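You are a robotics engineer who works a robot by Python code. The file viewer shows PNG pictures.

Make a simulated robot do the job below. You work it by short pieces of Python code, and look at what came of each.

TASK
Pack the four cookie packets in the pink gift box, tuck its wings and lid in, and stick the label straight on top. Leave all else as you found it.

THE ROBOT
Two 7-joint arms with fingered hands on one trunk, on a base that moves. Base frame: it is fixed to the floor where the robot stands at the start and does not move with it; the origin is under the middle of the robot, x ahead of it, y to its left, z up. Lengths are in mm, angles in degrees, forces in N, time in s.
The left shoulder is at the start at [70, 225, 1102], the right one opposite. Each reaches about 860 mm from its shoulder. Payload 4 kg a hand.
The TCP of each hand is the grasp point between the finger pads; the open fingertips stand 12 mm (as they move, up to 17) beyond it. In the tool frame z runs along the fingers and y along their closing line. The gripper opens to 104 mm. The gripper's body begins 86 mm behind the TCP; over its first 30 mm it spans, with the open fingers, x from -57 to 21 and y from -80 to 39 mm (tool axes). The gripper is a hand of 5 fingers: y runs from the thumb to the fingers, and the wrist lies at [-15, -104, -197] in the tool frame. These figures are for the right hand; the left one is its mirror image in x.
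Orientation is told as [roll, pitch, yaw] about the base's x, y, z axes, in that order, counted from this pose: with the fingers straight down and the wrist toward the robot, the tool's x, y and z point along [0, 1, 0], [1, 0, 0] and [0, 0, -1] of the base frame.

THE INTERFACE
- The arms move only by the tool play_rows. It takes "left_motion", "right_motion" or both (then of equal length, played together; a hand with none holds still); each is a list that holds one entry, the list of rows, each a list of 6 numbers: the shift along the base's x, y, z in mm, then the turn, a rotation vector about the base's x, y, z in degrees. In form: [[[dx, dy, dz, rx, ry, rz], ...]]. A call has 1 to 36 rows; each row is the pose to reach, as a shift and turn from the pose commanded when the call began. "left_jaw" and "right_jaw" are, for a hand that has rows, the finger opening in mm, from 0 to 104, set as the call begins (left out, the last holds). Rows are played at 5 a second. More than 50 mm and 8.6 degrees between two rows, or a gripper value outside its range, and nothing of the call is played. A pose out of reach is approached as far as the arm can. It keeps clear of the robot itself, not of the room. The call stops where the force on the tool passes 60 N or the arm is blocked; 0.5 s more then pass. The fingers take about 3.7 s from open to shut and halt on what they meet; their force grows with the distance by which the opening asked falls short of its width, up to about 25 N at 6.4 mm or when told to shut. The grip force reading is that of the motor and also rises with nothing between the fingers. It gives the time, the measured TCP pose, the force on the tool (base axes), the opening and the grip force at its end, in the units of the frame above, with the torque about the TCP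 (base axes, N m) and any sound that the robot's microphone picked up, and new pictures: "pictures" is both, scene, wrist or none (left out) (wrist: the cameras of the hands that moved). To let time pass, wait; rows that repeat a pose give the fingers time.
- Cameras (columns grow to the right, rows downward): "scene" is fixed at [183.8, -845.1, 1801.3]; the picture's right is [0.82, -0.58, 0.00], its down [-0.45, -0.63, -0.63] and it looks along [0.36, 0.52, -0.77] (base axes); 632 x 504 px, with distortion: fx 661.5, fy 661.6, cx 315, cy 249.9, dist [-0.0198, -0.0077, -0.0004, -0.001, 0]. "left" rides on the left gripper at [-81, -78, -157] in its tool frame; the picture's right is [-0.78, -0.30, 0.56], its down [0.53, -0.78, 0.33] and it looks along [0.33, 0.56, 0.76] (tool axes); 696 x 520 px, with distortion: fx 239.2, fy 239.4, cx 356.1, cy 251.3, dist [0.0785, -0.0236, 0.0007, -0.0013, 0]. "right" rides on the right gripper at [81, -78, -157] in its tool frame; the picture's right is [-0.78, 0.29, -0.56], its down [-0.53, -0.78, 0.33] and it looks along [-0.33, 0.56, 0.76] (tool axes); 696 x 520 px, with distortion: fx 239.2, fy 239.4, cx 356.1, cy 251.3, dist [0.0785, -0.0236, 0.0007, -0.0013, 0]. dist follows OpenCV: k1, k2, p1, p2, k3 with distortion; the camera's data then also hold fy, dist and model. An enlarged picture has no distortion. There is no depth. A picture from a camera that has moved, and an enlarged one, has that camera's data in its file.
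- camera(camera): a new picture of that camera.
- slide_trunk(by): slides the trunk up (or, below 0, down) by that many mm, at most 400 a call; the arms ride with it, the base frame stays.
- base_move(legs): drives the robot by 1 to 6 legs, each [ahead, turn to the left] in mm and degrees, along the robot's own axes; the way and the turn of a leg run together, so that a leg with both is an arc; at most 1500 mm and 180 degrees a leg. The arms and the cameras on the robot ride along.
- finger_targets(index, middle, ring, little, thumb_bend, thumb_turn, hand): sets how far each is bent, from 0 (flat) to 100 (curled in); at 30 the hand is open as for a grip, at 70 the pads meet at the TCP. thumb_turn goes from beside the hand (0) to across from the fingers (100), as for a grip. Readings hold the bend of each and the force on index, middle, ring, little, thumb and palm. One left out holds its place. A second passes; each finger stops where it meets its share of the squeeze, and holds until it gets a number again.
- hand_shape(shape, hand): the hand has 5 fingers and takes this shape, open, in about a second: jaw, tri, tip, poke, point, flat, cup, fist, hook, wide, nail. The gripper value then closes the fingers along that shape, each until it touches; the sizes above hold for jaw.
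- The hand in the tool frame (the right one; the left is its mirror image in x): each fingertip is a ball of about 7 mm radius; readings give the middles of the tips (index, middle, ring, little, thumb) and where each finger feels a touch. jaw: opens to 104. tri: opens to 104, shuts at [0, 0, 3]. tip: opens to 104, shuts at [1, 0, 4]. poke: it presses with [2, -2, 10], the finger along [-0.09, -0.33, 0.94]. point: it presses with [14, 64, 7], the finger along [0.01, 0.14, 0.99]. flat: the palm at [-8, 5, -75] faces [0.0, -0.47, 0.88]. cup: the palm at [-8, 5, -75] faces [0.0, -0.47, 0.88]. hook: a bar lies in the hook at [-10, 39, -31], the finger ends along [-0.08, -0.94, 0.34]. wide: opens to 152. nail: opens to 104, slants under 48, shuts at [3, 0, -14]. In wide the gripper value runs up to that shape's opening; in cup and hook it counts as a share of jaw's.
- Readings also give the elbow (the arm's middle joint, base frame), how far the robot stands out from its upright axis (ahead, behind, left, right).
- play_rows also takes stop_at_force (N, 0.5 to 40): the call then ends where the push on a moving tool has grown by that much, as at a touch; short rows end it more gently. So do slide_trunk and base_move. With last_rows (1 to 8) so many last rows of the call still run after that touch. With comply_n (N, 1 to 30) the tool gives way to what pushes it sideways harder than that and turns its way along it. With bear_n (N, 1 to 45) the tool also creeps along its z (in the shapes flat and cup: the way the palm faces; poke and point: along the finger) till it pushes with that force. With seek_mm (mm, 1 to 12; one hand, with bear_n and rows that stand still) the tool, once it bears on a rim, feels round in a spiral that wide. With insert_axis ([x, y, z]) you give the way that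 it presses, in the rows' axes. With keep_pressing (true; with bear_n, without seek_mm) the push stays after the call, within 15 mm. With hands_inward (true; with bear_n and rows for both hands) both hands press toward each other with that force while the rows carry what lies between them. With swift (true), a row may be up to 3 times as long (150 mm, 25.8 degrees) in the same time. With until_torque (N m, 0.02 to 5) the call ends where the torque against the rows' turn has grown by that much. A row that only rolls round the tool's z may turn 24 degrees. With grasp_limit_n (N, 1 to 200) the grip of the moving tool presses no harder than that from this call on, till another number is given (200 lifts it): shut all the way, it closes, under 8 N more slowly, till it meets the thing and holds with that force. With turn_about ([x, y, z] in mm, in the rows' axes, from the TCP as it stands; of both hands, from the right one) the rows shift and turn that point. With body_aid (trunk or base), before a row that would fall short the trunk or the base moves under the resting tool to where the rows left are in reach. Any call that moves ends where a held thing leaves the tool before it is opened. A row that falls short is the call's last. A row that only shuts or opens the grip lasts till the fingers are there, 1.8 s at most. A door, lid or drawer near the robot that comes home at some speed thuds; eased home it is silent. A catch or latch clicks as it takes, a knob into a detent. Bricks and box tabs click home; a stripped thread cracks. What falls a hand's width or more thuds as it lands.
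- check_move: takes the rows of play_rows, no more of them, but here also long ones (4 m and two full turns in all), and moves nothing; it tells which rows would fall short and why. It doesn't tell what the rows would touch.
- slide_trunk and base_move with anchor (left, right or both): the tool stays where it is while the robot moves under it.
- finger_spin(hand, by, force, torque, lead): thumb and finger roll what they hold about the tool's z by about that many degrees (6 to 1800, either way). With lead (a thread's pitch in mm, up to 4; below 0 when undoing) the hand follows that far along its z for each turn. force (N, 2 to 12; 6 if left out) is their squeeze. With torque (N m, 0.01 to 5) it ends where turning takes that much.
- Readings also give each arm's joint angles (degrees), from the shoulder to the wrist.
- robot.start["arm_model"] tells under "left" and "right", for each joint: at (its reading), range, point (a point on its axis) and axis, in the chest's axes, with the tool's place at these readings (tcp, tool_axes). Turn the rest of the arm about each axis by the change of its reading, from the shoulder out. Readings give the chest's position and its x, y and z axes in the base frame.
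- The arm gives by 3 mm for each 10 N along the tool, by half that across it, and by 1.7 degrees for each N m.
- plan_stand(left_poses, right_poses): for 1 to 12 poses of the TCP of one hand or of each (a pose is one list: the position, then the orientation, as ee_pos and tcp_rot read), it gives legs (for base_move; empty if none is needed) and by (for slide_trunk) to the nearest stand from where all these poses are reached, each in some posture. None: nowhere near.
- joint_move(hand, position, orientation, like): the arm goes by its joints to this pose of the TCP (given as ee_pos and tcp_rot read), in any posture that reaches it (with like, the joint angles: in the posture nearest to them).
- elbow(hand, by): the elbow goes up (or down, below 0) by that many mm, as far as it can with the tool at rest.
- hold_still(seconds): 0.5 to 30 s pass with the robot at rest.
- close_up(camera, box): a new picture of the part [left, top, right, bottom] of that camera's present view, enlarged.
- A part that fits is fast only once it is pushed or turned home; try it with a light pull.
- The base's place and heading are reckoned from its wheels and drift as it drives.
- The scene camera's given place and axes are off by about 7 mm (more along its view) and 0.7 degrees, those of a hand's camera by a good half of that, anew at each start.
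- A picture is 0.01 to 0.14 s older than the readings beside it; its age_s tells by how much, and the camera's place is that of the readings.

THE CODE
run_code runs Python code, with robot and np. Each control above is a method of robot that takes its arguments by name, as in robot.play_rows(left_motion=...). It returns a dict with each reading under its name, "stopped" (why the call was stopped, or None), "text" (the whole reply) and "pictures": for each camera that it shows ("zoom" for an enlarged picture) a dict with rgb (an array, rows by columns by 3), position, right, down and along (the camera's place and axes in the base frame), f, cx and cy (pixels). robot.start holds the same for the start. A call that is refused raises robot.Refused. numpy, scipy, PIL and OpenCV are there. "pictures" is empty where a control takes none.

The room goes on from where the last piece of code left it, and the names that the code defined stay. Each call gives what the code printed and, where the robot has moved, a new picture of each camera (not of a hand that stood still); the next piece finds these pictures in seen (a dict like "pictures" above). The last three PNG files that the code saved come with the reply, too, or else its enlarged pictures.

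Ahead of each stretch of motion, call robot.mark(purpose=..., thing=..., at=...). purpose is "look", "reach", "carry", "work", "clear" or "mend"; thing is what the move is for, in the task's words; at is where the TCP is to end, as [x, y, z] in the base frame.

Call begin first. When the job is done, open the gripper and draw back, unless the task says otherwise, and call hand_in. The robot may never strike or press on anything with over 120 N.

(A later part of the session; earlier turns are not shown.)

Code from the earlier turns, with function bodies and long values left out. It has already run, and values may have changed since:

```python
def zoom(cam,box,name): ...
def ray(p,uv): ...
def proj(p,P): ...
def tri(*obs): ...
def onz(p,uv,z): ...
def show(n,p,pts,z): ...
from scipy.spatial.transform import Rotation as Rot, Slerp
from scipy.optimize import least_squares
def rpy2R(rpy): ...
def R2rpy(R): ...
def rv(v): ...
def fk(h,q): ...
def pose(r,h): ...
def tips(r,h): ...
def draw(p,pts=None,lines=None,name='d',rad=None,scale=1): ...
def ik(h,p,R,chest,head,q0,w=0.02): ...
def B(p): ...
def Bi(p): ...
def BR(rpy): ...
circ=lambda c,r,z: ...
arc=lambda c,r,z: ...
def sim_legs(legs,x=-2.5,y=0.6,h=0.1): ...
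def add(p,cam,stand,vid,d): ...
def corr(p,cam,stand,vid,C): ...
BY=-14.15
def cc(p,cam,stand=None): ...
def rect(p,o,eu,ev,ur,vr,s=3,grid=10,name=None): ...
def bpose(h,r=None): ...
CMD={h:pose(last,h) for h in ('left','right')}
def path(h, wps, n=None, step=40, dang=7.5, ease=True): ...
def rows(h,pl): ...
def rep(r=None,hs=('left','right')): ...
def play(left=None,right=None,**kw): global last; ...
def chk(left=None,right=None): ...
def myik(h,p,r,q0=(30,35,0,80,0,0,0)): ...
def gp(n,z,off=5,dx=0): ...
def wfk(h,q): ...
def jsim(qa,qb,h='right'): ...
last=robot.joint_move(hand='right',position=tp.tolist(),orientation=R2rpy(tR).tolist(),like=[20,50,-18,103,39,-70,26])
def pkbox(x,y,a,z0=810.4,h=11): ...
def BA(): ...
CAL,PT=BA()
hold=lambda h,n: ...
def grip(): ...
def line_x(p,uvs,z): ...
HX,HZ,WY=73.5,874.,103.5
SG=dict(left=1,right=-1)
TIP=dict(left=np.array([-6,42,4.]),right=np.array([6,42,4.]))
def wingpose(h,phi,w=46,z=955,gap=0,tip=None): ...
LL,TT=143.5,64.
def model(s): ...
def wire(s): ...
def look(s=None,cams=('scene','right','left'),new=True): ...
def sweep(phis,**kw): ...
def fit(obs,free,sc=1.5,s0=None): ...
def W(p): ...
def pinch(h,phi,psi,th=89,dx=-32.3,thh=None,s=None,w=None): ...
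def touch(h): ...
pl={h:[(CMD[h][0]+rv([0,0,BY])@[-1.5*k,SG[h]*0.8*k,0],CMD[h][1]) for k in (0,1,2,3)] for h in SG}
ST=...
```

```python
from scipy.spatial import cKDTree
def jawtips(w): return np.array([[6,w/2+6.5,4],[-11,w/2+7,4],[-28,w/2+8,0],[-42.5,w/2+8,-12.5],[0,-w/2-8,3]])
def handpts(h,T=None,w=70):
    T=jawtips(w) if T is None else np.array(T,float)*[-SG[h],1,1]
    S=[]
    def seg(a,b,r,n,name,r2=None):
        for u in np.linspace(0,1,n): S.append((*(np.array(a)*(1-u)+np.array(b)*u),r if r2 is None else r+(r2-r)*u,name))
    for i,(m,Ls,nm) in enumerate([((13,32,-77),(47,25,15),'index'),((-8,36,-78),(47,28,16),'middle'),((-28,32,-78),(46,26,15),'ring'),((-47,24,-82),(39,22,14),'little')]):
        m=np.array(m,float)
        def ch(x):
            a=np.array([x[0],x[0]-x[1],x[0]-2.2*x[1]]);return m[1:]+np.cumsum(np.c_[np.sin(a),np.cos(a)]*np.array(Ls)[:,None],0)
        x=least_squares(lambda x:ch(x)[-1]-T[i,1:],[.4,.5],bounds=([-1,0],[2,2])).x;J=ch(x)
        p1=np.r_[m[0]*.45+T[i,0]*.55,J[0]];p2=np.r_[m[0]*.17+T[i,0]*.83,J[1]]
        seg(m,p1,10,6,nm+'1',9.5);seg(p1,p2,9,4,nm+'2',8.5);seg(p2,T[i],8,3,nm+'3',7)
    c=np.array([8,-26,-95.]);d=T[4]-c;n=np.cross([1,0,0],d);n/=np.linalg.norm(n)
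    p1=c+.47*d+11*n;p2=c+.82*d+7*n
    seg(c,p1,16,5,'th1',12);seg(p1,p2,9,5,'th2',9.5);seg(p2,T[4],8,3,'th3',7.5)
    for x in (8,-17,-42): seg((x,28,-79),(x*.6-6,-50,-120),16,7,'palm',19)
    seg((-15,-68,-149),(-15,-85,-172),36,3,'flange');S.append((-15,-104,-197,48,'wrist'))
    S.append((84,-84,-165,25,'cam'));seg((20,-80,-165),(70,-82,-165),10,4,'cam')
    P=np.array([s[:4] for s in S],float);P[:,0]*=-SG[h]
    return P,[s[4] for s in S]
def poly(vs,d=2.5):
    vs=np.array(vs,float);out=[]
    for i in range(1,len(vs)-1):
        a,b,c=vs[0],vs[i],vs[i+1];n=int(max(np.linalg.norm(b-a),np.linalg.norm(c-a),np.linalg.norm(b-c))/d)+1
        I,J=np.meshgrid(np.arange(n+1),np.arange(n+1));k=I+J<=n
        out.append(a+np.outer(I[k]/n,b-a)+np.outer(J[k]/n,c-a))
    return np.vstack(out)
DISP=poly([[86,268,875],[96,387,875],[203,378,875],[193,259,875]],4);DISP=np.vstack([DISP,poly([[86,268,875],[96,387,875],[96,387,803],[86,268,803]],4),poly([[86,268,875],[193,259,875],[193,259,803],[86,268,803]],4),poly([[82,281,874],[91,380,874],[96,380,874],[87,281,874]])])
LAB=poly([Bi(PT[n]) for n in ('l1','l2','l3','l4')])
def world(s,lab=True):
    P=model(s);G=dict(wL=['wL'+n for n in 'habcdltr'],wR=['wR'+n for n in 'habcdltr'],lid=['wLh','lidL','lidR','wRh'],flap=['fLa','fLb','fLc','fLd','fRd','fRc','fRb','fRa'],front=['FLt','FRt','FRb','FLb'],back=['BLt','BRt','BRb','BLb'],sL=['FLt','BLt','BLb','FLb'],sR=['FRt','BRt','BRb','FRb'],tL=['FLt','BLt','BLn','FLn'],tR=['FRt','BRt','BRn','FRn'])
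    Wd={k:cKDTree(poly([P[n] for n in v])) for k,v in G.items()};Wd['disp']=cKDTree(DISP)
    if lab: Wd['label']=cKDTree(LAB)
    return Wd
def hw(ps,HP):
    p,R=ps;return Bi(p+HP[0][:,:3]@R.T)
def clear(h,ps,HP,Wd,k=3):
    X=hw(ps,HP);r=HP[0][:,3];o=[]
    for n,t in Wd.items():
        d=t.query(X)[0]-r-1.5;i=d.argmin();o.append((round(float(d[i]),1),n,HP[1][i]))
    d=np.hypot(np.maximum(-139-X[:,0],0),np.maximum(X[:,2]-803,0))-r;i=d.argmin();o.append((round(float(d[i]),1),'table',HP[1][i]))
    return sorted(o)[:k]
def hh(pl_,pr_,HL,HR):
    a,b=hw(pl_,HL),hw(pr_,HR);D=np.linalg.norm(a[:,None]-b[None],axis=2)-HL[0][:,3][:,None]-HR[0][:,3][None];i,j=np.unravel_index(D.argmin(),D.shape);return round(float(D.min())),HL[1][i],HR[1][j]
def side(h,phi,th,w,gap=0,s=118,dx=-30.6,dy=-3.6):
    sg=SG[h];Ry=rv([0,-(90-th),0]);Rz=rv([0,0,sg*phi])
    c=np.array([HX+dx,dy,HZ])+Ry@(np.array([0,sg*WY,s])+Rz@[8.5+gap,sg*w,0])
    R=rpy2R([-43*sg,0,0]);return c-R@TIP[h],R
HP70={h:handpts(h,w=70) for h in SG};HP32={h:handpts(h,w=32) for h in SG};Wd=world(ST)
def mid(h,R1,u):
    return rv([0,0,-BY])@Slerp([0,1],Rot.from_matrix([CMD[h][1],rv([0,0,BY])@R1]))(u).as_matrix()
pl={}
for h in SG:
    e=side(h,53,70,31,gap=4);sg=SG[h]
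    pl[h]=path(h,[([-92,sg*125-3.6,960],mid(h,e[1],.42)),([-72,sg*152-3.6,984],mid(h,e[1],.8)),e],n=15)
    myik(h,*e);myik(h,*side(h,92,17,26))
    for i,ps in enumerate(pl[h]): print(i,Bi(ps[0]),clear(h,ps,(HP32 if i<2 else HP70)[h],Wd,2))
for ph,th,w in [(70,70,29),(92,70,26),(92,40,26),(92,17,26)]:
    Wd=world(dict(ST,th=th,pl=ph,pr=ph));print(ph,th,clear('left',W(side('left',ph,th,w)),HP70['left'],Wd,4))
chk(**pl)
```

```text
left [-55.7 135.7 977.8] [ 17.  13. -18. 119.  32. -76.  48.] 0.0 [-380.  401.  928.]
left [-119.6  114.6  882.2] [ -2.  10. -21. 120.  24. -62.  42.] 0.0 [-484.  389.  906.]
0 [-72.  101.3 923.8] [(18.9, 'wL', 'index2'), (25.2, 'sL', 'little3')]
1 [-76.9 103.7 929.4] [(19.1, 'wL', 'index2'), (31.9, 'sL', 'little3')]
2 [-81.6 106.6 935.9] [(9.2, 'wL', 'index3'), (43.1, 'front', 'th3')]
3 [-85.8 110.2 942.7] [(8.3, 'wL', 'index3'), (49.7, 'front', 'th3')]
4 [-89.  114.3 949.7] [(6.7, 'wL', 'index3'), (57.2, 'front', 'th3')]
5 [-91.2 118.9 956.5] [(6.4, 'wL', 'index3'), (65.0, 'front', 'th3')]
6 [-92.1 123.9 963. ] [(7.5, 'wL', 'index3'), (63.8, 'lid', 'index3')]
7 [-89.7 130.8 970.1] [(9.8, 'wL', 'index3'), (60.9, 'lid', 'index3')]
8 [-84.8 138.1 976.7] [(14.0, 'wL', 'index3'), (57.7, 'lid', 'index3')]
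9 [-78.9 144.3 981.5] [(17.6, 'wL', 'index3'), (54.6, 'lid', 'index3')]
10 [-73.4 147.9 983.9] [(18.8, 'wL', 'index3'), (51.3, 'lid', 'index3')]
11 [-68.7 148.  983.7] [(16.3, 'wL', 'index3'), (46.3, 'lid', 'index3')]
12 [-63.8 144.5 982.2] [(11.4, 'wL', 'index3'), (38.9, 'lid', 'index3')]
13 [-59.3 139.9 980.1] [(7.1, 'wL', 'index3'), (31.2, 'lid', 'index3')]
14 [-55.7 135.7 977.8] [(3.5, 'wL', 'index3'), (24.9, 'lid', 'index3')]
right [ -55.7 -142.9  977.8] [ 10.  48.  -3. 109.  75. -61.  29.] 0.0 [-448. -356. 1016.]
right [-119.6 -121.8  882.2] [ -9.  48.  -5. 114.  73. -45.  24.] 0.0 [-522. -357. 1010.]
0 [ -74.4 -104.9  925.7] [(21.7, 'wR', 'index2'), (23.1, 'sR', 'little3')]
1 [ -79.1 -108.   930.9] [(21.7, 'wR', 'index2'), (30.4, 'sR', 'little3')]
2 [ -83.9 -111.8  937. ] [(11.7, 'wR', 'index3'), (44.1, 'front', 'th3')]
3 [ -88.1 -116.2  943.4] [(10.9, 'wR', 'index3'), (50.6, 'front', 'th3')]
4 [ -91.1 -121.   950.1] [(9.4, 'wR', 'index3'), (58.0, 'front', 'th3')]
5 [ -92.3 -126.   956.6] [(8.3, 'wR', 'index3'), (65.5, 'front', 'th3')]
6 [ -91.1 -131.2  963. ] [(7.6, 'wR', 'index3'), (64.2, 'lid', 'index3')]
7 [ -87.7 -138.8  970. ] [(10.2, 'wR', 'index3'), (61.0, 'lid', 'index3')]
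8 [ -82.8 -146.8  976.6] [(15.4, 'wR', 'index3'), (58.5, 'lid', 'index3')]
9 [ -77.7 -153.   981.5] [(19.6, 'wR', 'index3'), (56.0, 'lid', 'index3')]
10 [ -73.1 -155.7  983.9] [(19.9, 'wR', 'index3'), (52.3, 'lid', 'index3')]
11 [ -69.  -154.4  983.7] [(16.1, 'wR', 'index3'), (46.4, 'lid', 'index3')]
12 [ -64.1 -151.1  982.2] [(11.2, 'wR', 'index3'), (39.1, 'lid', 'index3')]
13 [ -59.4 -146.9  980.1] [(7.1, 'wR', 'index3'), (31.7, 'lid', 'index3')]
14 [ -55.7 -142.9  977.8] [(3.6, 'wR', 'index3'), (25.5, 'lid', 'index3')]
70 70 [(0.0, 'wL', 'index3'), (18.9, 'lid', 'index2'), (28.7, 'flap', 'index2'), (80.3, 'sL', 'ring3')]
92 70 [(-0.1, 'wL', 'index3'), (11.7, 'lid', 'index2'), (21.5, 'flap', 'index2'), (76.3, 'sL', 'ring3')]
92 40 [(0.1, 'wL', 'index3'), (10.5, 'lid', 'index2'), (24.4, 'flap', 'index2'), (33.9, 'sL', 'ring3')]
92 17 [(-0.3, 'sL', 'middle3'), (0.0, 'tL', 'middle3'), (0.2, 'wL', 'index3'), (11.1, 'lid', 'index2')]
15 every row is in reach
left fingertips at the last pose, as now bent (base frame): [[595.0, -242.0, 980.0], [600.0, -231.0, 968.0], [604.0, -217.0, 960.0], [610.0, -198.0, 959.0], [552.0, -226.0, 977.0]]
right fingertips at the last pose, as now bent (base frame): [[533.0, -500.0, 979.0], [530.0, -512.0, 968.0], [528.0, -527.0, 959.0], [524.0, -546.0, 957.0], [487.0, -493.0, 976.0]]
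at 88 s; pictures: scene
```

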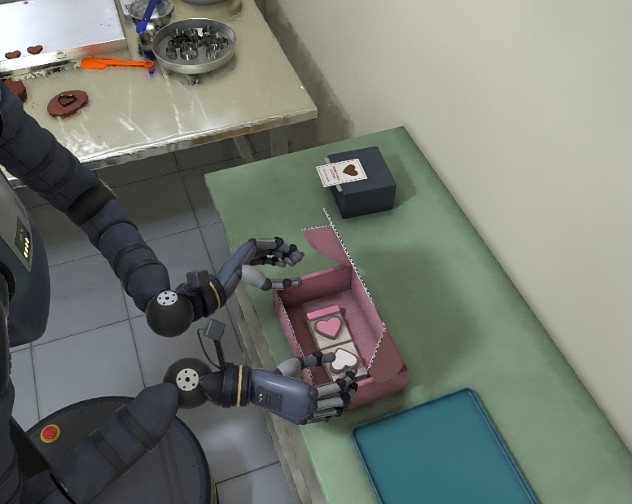

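```python
def side(h,phi,th,w,gap=0,s=118,dx=-30.6,dy=-3.6):
    sg=SG[h];Ry=rv([0,-(90-th),0]);Rz=rv([0,0,sg*phi])
    c=np.array([HX+dx,dy,HZ])+Ry@(np.array([0,sg*WY,s])+Rz@[8.5+gap,sg*w,0])
    R=rpy2R([-39*sg,0,0]);return c-R@TIP[h],R
pl={}
for h in SG:
    e=side(h,53,70,31,gap=1);sg=SG[h]
    pl[h]=path(h,[([-95,sg*127-3.6,960],mid(h,e[1],.42)),([-72,sg*152-3.6,984],mid(h,e[1],.8)),e],n=15)
robot.mark(purpose='mend',thing='wings of the gift box',at=B(side('right',92,20,26)[0]).tolist())
r=play(**pl,left_jaw=70,right_jaw=70)
for h in SG: print(h,Bi(tips(last,h)[0]),touch(h))
if not r['stopped']:
    seq=[(58,71,30.5,-.5),(67,73,29.5,-1),(76,75,28.3,-1.3),(85,76,27,-1.5),(92,76,26,-1.5)]
    r=play(**{h:[W(side(h,*a)) for a in seq] for h in SG})
    for h in SG: print(h,Bi(tips(last,h)[0]),touch(h))
    ST.update(th=76,pl=92,pr=92);look(ST)
```

```text
t 91.2 stopped None {'left_touch': [[-8.9, 38.1, 7.2], None, None, None, None], "left joints allow a turn about the tool's z of": [40.0, -110.0], "right joints allow a turn about the tool's z of": [150.0, 0.0]}
  left [-57.7 133.2 977.6] [-39.    0.1   0.2] F [-0.1  0.9  0.3] w 69.9 gf 0.0 ff [0.4, 0.1, 0.0, 0.0, 0.1, 0.0] 
    q [54.4, 44.9, -69.7, 120.3, 35.7, -53.5, 92.6] el [-283.3  555.  1093.1] 
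    tips [[-5.9, 41.8, 4.4], [10.7, 42.2, 4.0], [26.3, 42.0, 0.3], [42.2, 44.2, -13.1], [-0.6, -42.6, 2.7]]
  right [ -56.8 -141.8  977.9] [39.3  0.1 -0.2] F [ 0.8 -0.5 -0.3] w 69.8 gf 0.1 ff [0.1, 0.0, 0.0, 0.0, 0.1, 0.0] 
    q [37.4, 73.9, -49.6, 111.5, 85.0, -33.5, 40.0] el [-433.3 -427.5 1158. ] 
    tips [[5.8, 41.1, 4.4], [-11.1, 41.7, 3.8], [-27.4, 41.5, 0.4], [-42.4, 45.1, -12.5], [0.2, -42.9, 3.4]]
left [-15.9 126.1 977.8] [[-19.6, 122.0, 977.5], None, None, None, None]
right [ -15.7 -134.6  978.1] []
t 92.6 stopped None {'left_touch': [[-8.7, 46.2, 11.3], None, None, None, None], 'right_touch': [[8.2, 47.1, 11.7], None, None, None, None], "left joints allow a turn about the tool's z of": [360.0, -110.0], "right joints allow a turn about the tool's z of": [150.0, -10.0]}
  left [-54.5 116.2 981.3] [-38.8   0.    0.8] F [0.1 4.9 0.1] w 70.0 gf 0.1 ff [6.0, 0.1, 0.0, 0.0, 0.0, 0.0] 
    q [56.1, 41.5, -70.8, 118.8, 34.7, -55.6, 94.3] el [-270.3  537.8 1094.4] 
    tips [[-5.0, 43.7, 4.1], [10.7, 42.2, 4.0], [26.3, 42.0, 0.3], [42.2, 44.2, -13.1], [-0.6, -42.6, 2.7]]
  right [ -51.8 -123.7  981.7] [39.3  0.1 -0.8] F [-0.6 -6.5  1.1] w 71.5 gf 0.0 ff [6.7, 0.1, 0.0, 0.0, 0.0, 0.0] 
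    q [38.6, 71.5, -49.7, 112.9, 78.3, -35.4, 47.0] el [-420.5 -421.4 1149.2] 
    tips [[4.9, 41.9, 4.1], [-11.1, 41.7, 3.8], [-27.4, 41.5, 0.4], [-42.4, 45.1, -12.5], [0.2, -42.9, 3.4]]
left [-10.7 110.3 981.2] [[-8.1, 103.0, 977.9], None, None, None, None]
right [  -9.8 -117.9  981.6] [[-4.5, -110.6, 977.8], None, None, None, None]
at 93 s; pictures: scene, right, left, v_scene.png, v_right.png, v_left.png
```

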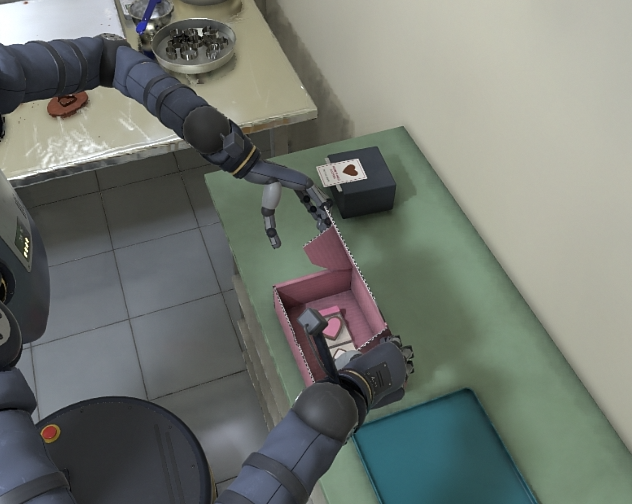

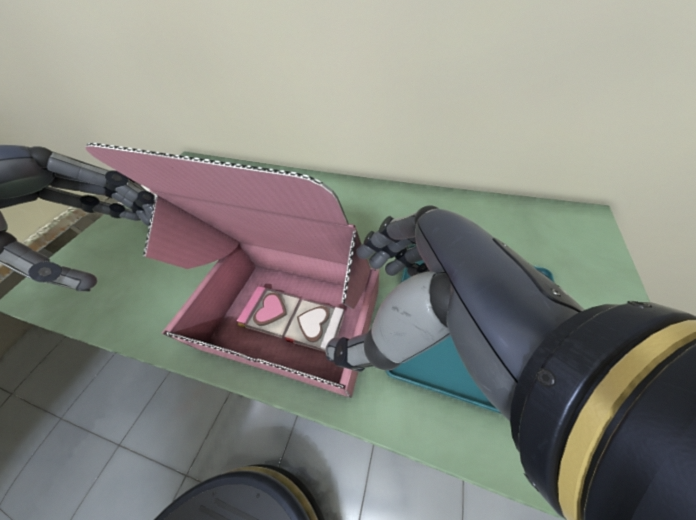

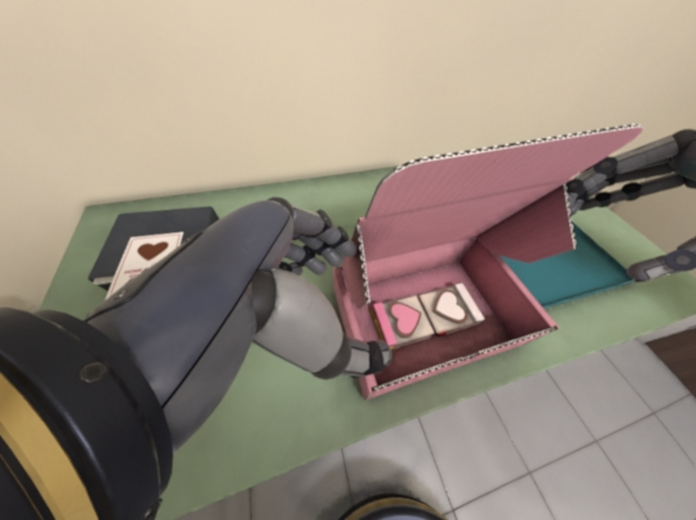

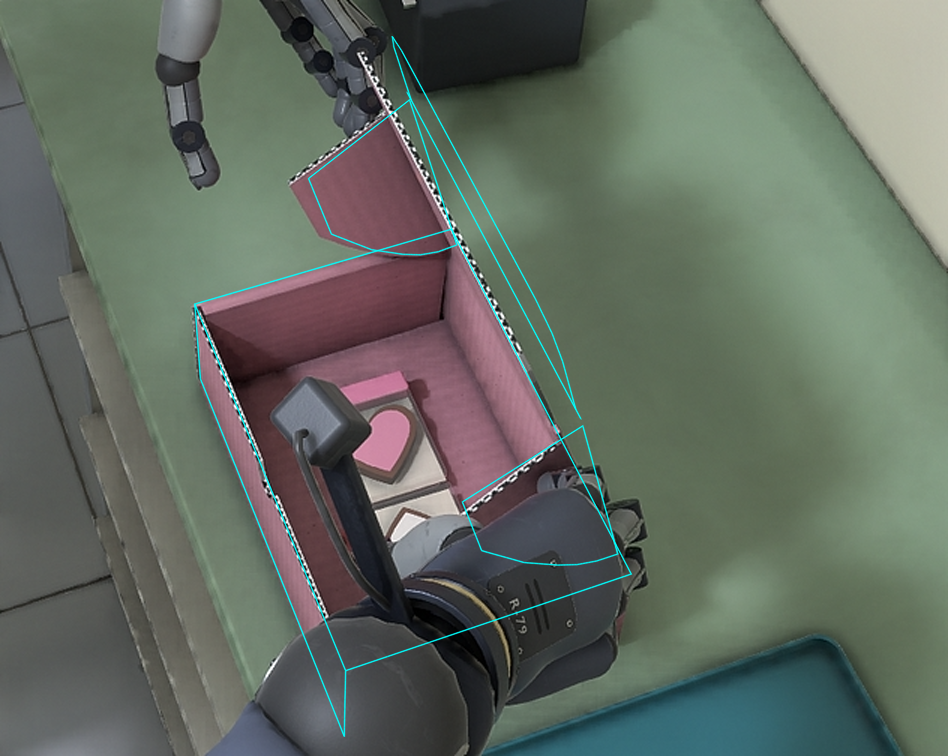

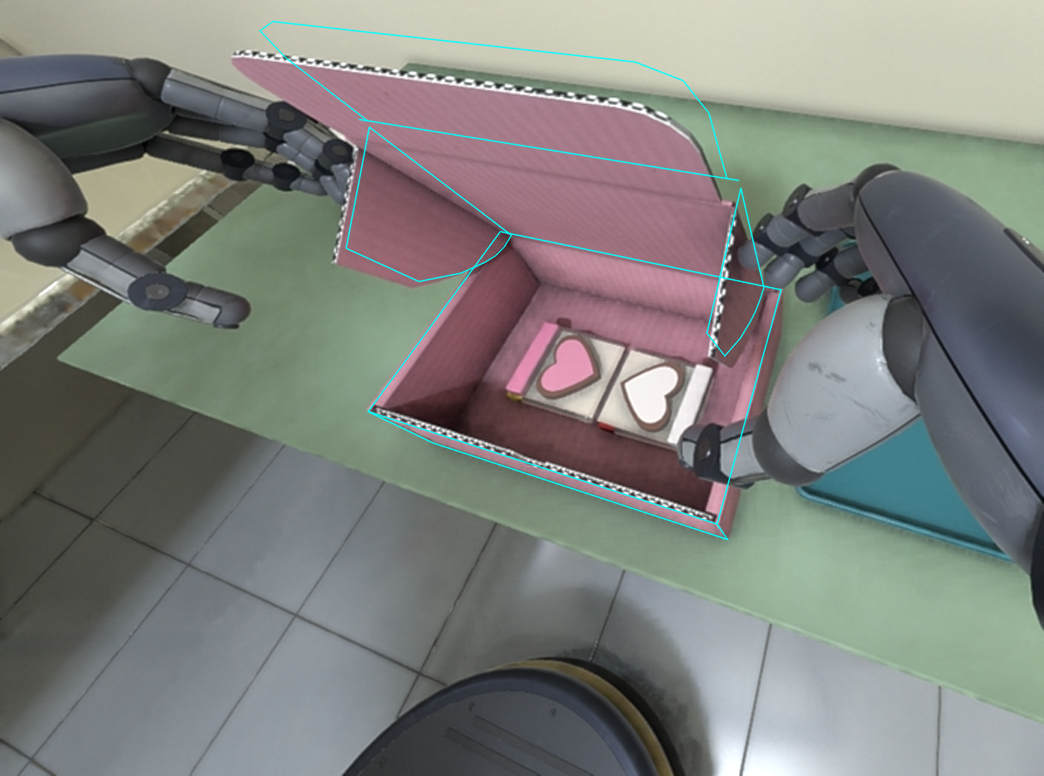

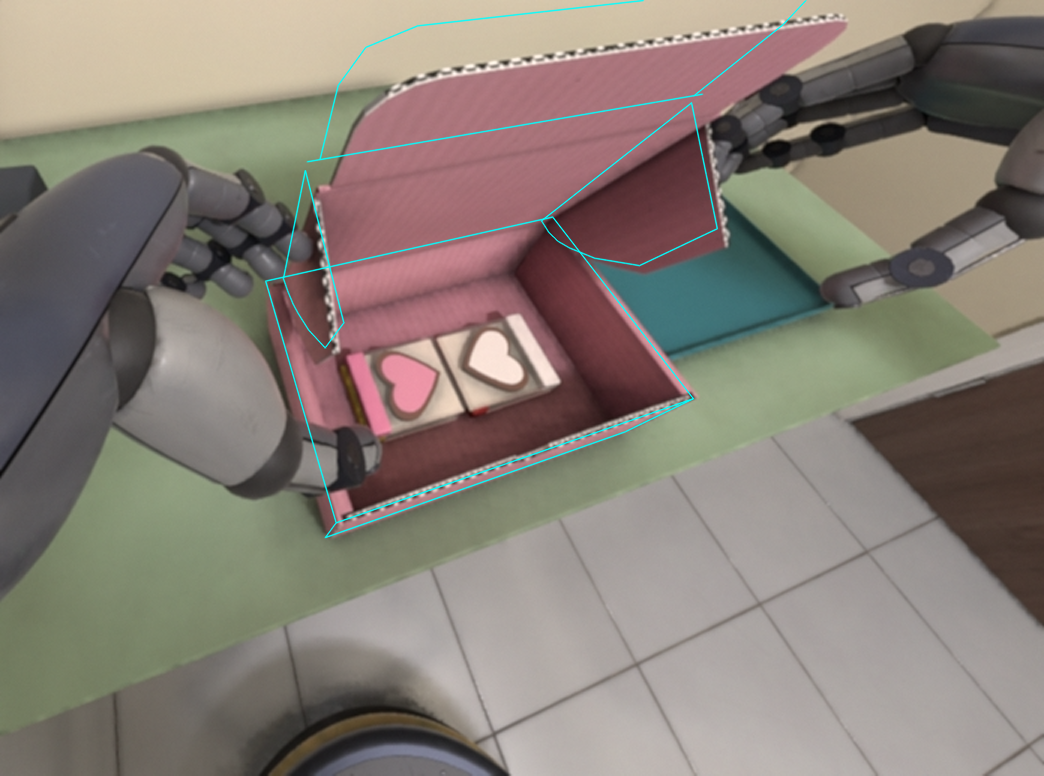

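```python
def side(h,phi,th,w,gap=0,yaw=0,s=119,dx=-30.6,dy=-3.6):
    sg=SG[h];Ry=rv([0,-(90-th),0]);Rz=rv([0,0,sg*phi])
    c=np.array([HX+dx,dy,HZ])+Ry@(np.array([0,sg*WY,s])+Rz@[8.5+gap,sg*w,0])
    R=rpy2R([-39*sg,0,yaw*sg]);return c-R@TIP[h],R
seq=[(90,th,16,g,y) for th,g,y in [(69.5,-3,4),(66,-3.6,9),(61,-4,13),(55,-4,15),(48,-4,15),(41,-4,15),(34,-4,15),(27,-4,15),(21.5,-4,15),(18,-4,15)]]
Wd=world(dict(ST,th=18,pl=92,pr=92));print(clear('left',W(side('left',90,18,16,-1,15)),HP70['left'],Wd,5))
r=play(**{h:[W(side(h,*a)) for a in seq] for h in SG})
for h in SG: print(h,Bi(tips(last,h)[0]),touch(h))
ST.update(th=19,pl=91,pr=91);look(ST)
```

```text
[(-0.4, 'wL', 'index3'), (5.2, 'sL', 'middle3'), (5.2, 'tL', 'middle3'), (6.6, 'lid', 'index3'), (20.4, 'flap', 'th2')]
t 95.2 stopped None {'left_touch': [[-10.6, 44.3, 10.7], None, None, None, None], 'right_touch': [[8.8, 44.2, 10.8], None, None, None, None], "left joints allow a turn about the tool's z of": [340.0, -90.0], "right joints allow a turn about the tool's z of": [120.0, -350.0]}
  left [-118.8  101.9  897.1] [-38.8  -0.1  15.5] F [0.  5.2 0.7] w 69.6 gf 0.0 ff [3.9, 0.0, 0.1, 0.0, 0.1, 0.0] 
    q [39.6, 35.7, -77.3, 124.9, 1.3, -70.4, 117.2] el [-310.5  511.  1019.1] 
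    tips [[-5.9, 41.4, 4.4], [10.7, 42.2, 4.0], [26.3, 42.0, 0.3], [42.2, 44.2, -13.1], [-0.6, -42.6, 2.7]]
  right [-116.  -108.4  896.7] [ 39.2   0.  -15.8] F [-1.1 -4.2  1.5] w 70.5 gf 0.0 ff [4.3, 0.0, 0.0, 0.0, 0.0, 0.0] 
    q [14.5, 72.6, -47.4, 125.9, 19.0, -32.3, 102.2] el [-461.4 -422.8 1126.9] 
    tips [[4.6, 42.2, 3.7], [-11.1, 41.7, 3.8], [-27.4, 41.5, 0.4], [-42.4, 45.1, -12.5], [0.2, -42.9, 3.4]]
left [-77.  105.8 897.4] [[-72.1, 99.2, 895.5], None, None, None, None]
right [ -73.8 -114.3  896.7] [[-69.8, -107.4, 893.9], None, None, None, None]
at 95 s; pictures: scene, right, left, v_scene.png, v_right.png, v_left.png
```

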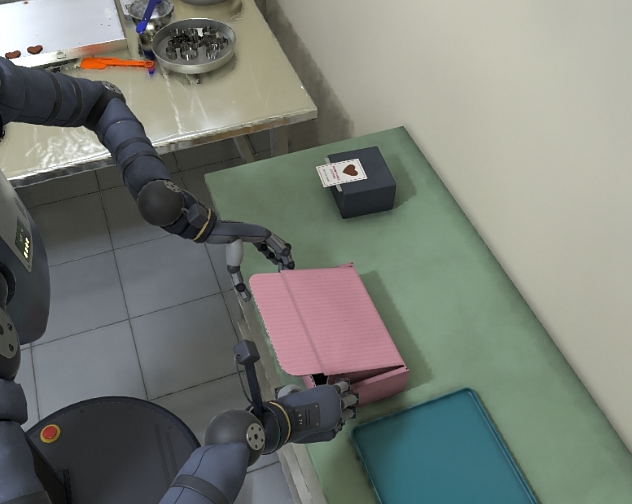

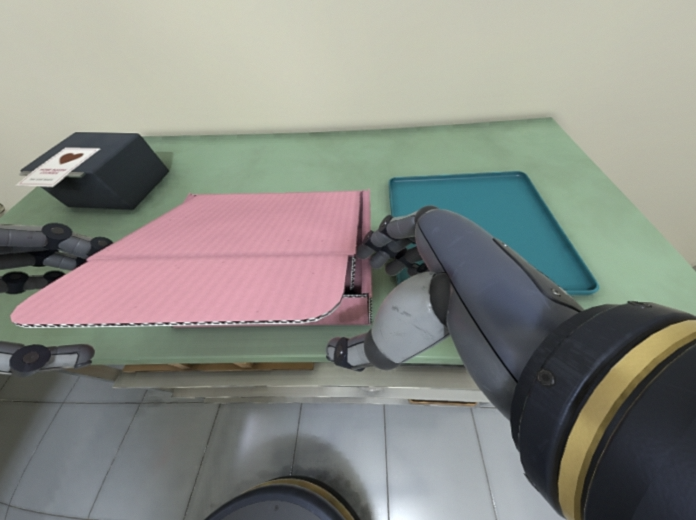

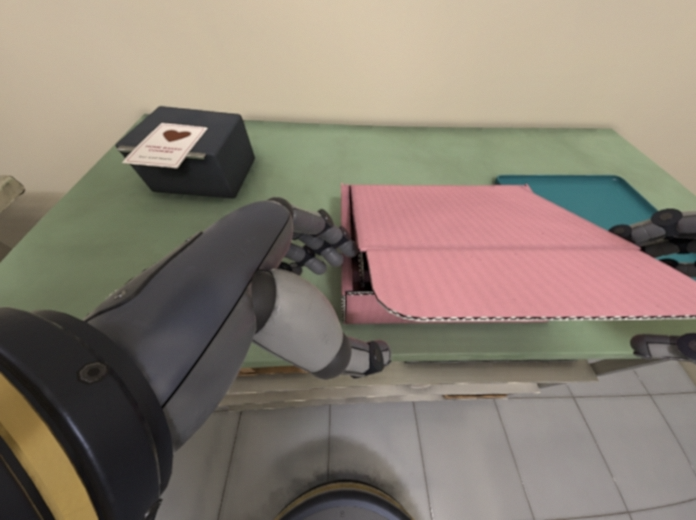

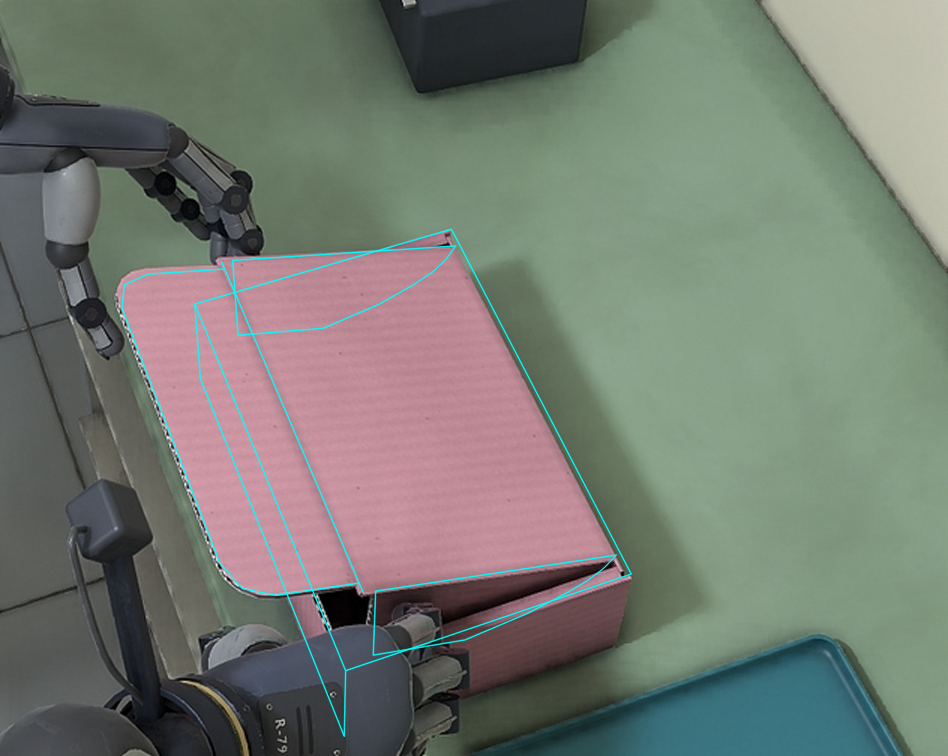

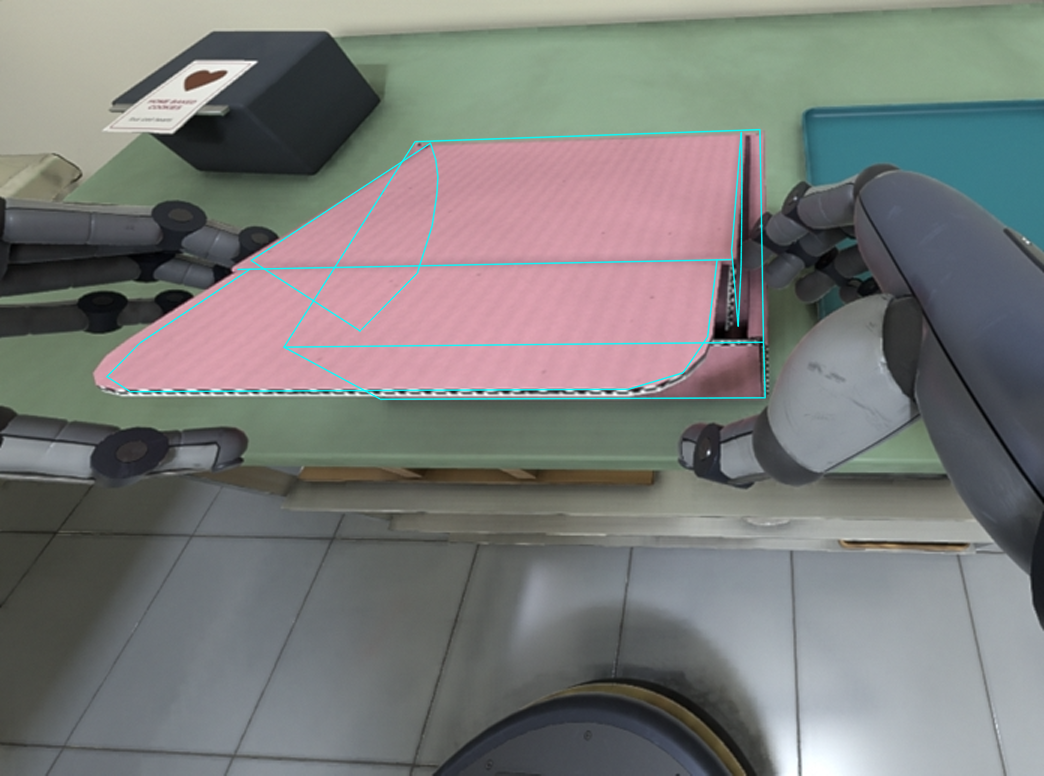

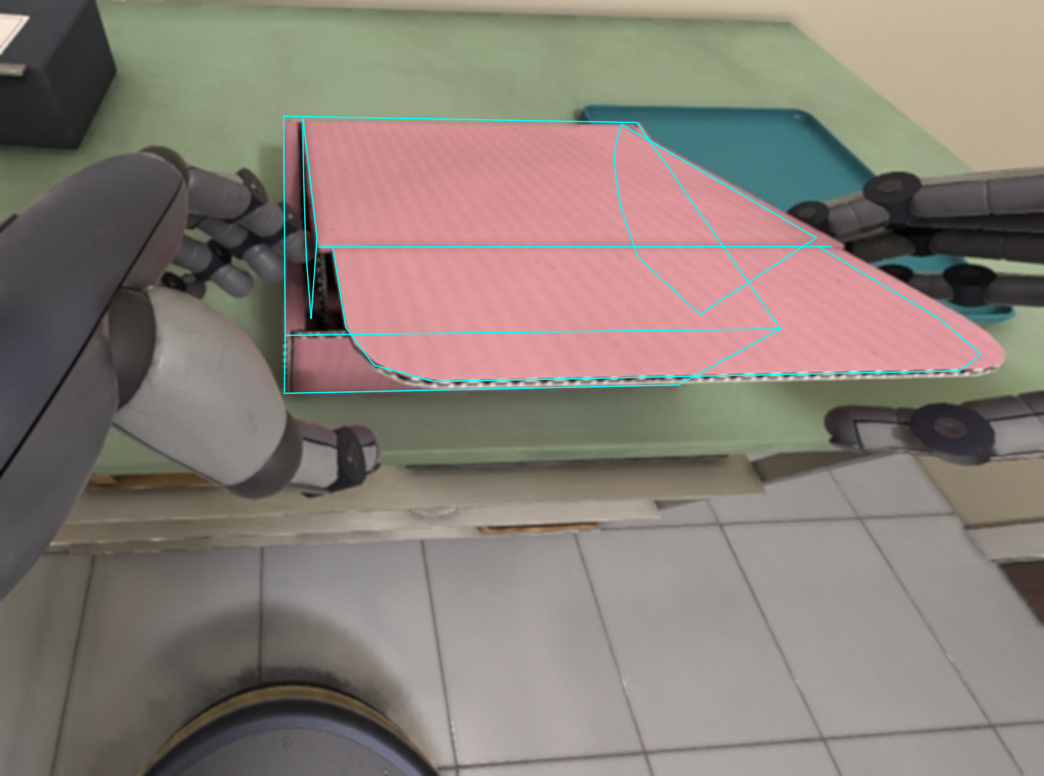

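```python
S5=dict(seen)
f1=zoom('right',[5,120,185,220],'f1');f2=zoom('left',[105,95,265,205],'f2')
robot.mark(purpose='work',thing='lid of the gift box',at=B(side('right',90,43,16,8,15)[0]).tolist())
seq=[(90,th,16,g,15) for th,g in [(22,-4),(29,-3.8),(36,-3.4),(41,-2.5),(43,-1),(44,1),(44,6)]]
r=play(**{h:[W(side(h,*a)) for a in seq] for h in SG})
ST.update(th=45,pl=88,pr=88);look(ST)
```

```text
t 97.0 stopped None {"left joints allow a turn about the tool's z of": [350.0, -80.0], "right joints allow a turn about the tool's z of": [120.0, -30.0]}
  left [-96.6 109.5 944.5] [-38.7   0.   15.1] F [ 1.4 -1.   0.7] w 69.6 gf 0.1 ff [0.0, 0.0, 0.1, 0.0, 0.0, 0.1] 
    q [45.6, 36.6, -73.2, 127.2, 10.8, -73.2, 113.9] el [-287.6  515.7 1043.7] 
    tips [[-7.2, 41.8, 3.7], [10.7, 42.2, 4.0], [26.3, 42.0, 0.3], [42.2, 44.2, -13.1], [-0.6, -42.6, 2.7]]
  right [ -96.6 -118.6  944.7] [ 39.3   0.  -15.4] F [-0.7 -0.7  1.6] w 70.4 gf 0.0 ff [0.0, 0.0, 0.0, 0.0, 0.0, 0.0] 
    q [23.5, 75.9, -47.3, 126.9, 34.3, -34.3, 94.1] el [-455.  -430.  1149.6] 
    tips [[6.6, 40.5, 3.9], [-11.1, 41.7, 3.8], [-27.4, 41.5, 0.4], [-42.4, 45.1, -12.5], [0.2, -42.9, 3.4]]
at 97 s; pictures: scene, right, left, v_scene.png, v_right.png, v_left.png
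```

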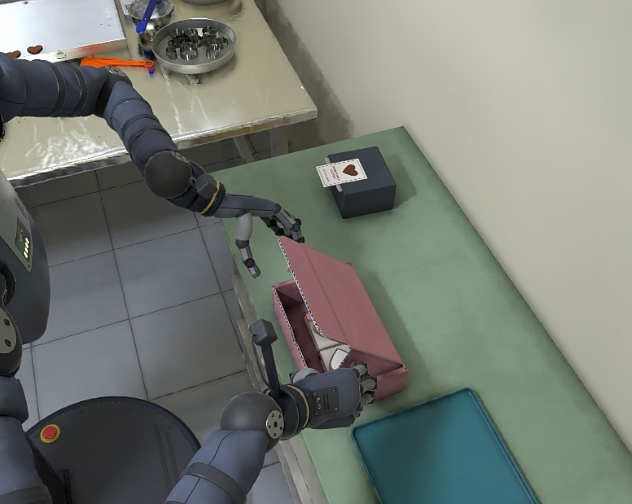

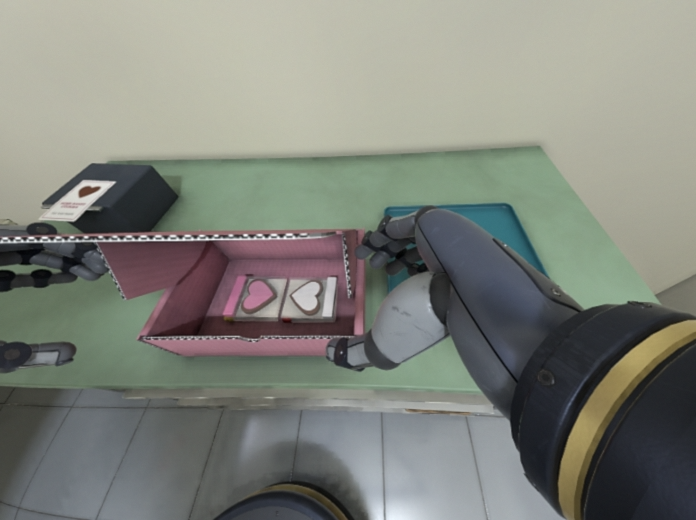

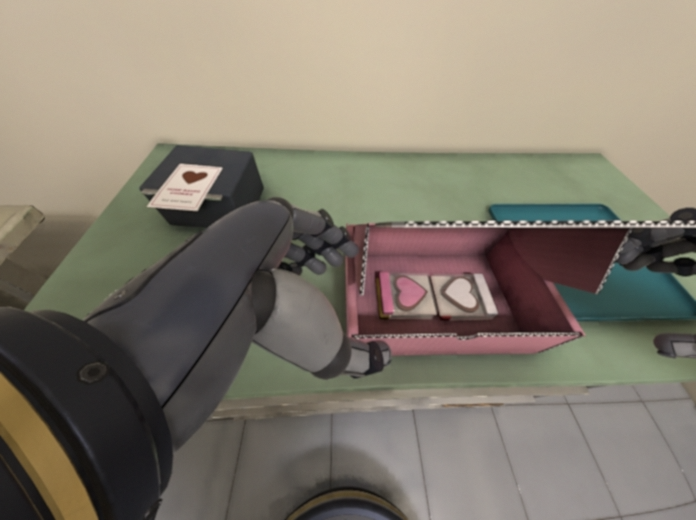

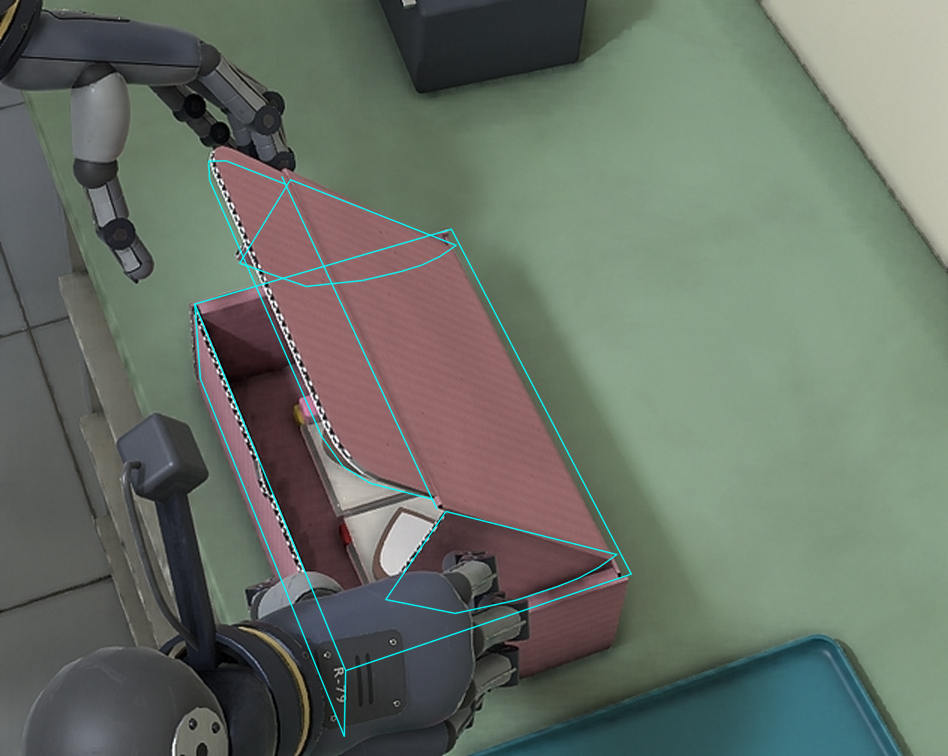

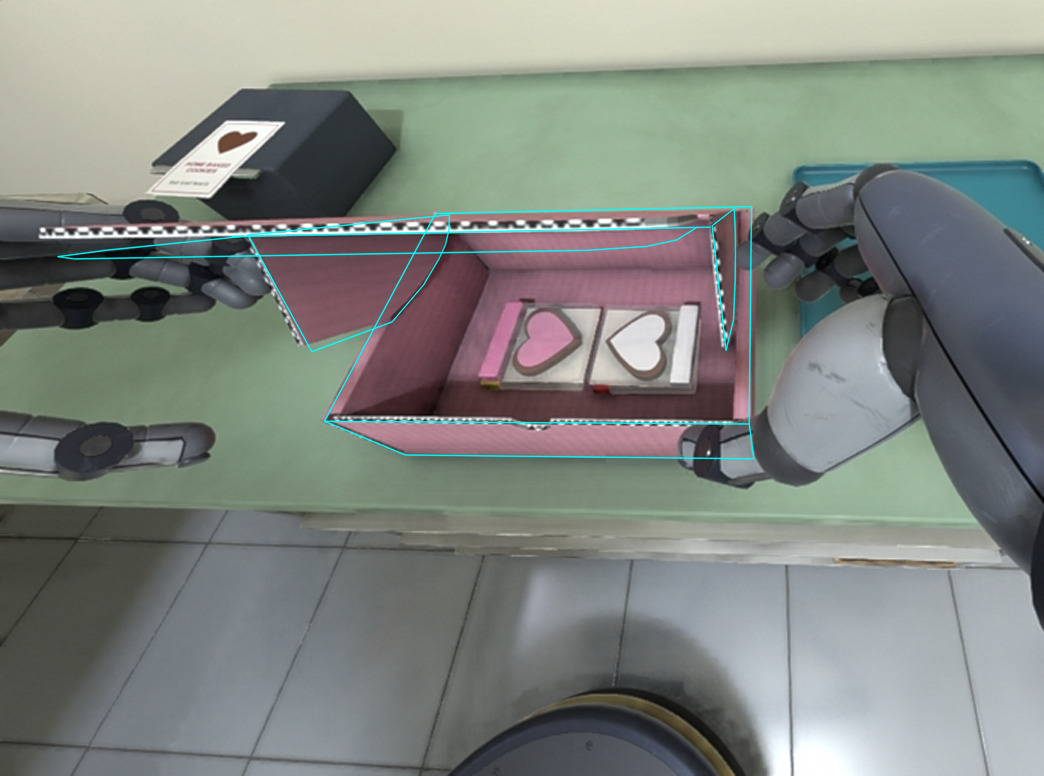

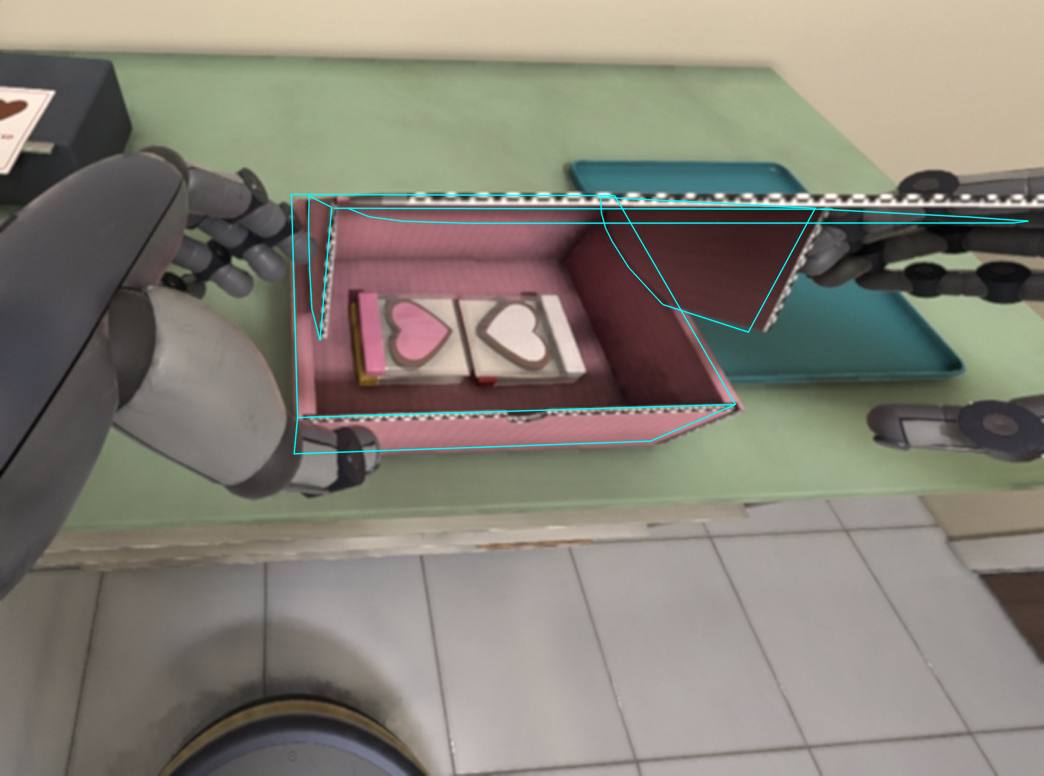

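```python
S6=dict(seen)
HZ=875.
ST.update(dx=-31.6,dy=-3.6,th=46.2,pl=88,pr=88,ps=0)
def flap_pt(th,ps,t,off,dx):
    a=np.radians(th);b=np.radians(th-ps)
    return np.array([HX+dx,ST['dy'],HZ])+LL*np.array([-np.cos(a),0,np.sin(a)])+t*np.array([-np.cos(b),0,np.sin(b)])+off*np.array([np.sin(b),0,np.cos(b)])
def RF(a): return rpy2R([0,-(90-a),0])@rv([0,12,0])
def fpinch(th,ps,a,dx,t=45):
    R=RF(a);return flap_pt(th,ps,t,0,dx)+[0,-3,0]-R@[0,-2.5,3.5],R
print(RF(46)@np.array([[-15,-104,-197],[6,0,4],[-28,0,0]]).T)
HL0=handpts('left',np.array([[-6,5,4],[11,5,4],[28,3,0],[42,2,-12],[0,-9,3]]))
HP={w:{h:handpts(h,w=w) for h in SG} for w in (0,10,20,30,40,50,60,70)}
LS=([76,-2.5,863],[-25,10,0])
for x in (74,76,78,80,82):
    print(x,clear('left',W(([x,-2.5,863],LS[1])),HL0,world(dict(ST,dx=-16)),3))
myik('left',*LS,q0=last['left_joint angles'])
Wd=world(ST)
plf=path('left',[([-80,152,952],[-38,0,12]),([5,160,945],[-34,4,6]),([78,100,915],[-28,9,1]),([84,15,882],[-25,10,0]),([80,-2.5,863],LS[1])],n=17)
e=fpinch(46.2,0,46.2,-31.6);pre=e[0]-e[1][:,2]*30
pr=path('right',[([-115,-142,985],mid('right',e[1],.35)),([-125,-85,1040],mid('right',e[1],.8)),(pre,e[1]),e],n=17)
for i in range(17):
    wl=int(np.clip(round((70-5.6*i)/10)*10,0,70));wr=max(wl,30)
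    print(i,Bi(plf[i][0]),clear('left',plf[i],HP[wl]['left'],Wd,1),Bi(pr[i][0]),clear('right',pr[i],HP[wr]['right'],Wd,1),hh(plf[i],pr[i],HP[wl]['left'],HP[wr]['right']))
FS=[(46.5,3,41,-24),(47,9,35,-17),(47,17,28,-16),(47,26,21,-16),(46.5,35,15,-16),(46,44,10,-16),(45,53,6,-16),(43,62,4,-16),(41,70,3,-16)]
chk(plf,pr+[W(fpinch(*a)) for a in FS])
```

```text
[[-206.5    1.9    4. ]
 [ -55.6    6.7  -27.4]
 [  64.1   -1.9   -4.2]]
74 [(-8.2, 'lid', 'th2'), (-6.8, 'back', 'th3'), (31.9, 'flap', 'wrist')]
76 [(-6.8, 'lid', 'th2'), (-6.0, 'back', 'th2'), (33.3, 'flap', 'wrist')]
78 [(-5.4, 'back', 'th2'), (-5.3, 'lid', 'th2'), (34.8, 'flap', 'wrist')]
80 [(-4.3, 'back', 'th2'), (-3.5, 'lid', 'th2'), (36.2, 'flap', 'wrist')]
82 [(-2.8, 'back', 'th2'), (-1.7, 'lid', 'th2'), (37.7, 'flap', 'wrist')]
left [ 76.   -2.5 863. ] [ 59.   2. -68.  57.  43. -55.  65.] 0.0 [-205.  324. 1070.]
0 [-94.1 125.  947.4] [(19.3, 'wL', 'index3')] [ -99.1 -123.5  949.1] [(10.8, 'wR', 'index3')] (208, 'th3', 'th3')
1 [-89.6 141.4 950.4] [(33.9, 'wL', 'index3')] [-102.8 -129.6  955. ] [(15.9, 'wR', 'index3')] (235, 'th3', 'th3')
2 [-80.2 152.  952. ] [(43.9, 'wL', 'index3')] [-107.2 -135.1  962. ] [(23.5, 'wR', 'index3')] (253, 'th3', 'th3')
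3 [-63.  155.4 951.5] [(44.4, 'wL', 'th3')] [-111.3 -139.3  970. ] [(31.1, 'lid', 'index3')] (267, 'th3', 'th3')
4 [-39.1 158.5 949.9] [(42.0, 'wL', 'th3')] [-114.3 -141.6  978.9] [(33.5, 'flap', 'index3')] (279, 'cam', 'cam')
5 [-13.1 160.3 947.4] [(45.7, 'wL', 'th3')] [-115.1 -141.6  988.6] [(31.2, 'flap', 'index3')] (288, 'th3', 'index3')
6 [  8.8 159.5 944.3] [(46.2, 'lid', 'th3')] [-116.1 -136.6 1001.2] [(24.4, 'flap', 'index3')] (291, 'th3', 'index3')
7 [ 30.9 151.  938.6] [(42.5, 'lid', 'th3')] [-118.  -126.7 1015.2] [(17.8, 'flap', 'index3')] (277, 'cam', 'index2')
8 [ 53.5 134.9 930.4] [(35.3, 'lid', 'th3')] [-120.4 -113.4 1028. ] [(13.3, 'flap', 'index3')] (247, 'cam', 'index2')
9 [ 71.1 115.  921.3] [(33.3, 'lid', 'th3')] [-123.   -98.5 1037. ] [(17.0, 'flap', 'index3')] (217, 'cam', 'index2')
10 [ 79.3  94.5 912.9] [(34.5, 'lid', 'th3')] [-125.2  -83.7 1040. ] [(17.0, 'flap', 'middle3')] (190, 'cam', 'index2')
11 [ 82.6  72.3 905.6] [(31.7, 'back', 'th3')] [-124.9  -61.7 1039.7] [(14.6, 'flap', 'middle3')] (157, 'cam', 'index2')
12 [ 84.2  50.1 898.4] [(31.0, 'back', 'th3')] [-121.2  -36.6 1038.8] [(14.8, 'flap', 'middle3')] (125, 'cam', 'index2')
13 [ 84.5  30.7 890.7] [(27.4, 'back', 'th3')] [-114.8  -18.6 1037.5] [(15.5, 'flap', 'middle3')] (104, 'cam', 'index2')
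14 [ 84.   15.7 882.5] [(23.5, 'back', 'th3')] [-106.5  -12.5 1035. ] [(11.9, 'flap', 'th3')] (89, 'cam', 'middle2')
15 [ 82.3   5.1 872.6] [(16.4, 'back', 'th2')] [ -97.3   -9.5 1025.3] [(10.4, 'flap', 'th3')] (76, 'cam', 'middle2')
16 [ 80.   -2.5 863. ] [(10.5, 'back', 'th2')] [ -89.1   -7.3 1015.3] [(11.5, 'flap', 'th3')] (64, 'cam', 'middle2')
26 right hand would fall short: row 9, 10, 11, 12, 13, 14, 15, 16 (row 9: joint 4 at its end (1 is at the shoulder); short by 9.0 mm and 2.0 degrees; another posture of the arm reaches the last pose; with body_aid the robot looks for a place from which the rows are in reach)
left fingertips at the last pose, as now bent (base frame): [[712.0, -415.0, 856.0], [714.0, -399.0, 849.0], [717.0, -383.0, 845.0], [725.0, -364.0, 850.0], [632.0, -388.0, 869.0]]
right fingertips at the last pose, as now bent (base frame): [[512.0, -355.0, 991.0], [512.0, -372.0, 992.0], [507.0, -389.0, 992.0], [494.0, -403.0, 995.0], [507.0, -360.0, 907.0]]
at 97 s; pictures: scene
```

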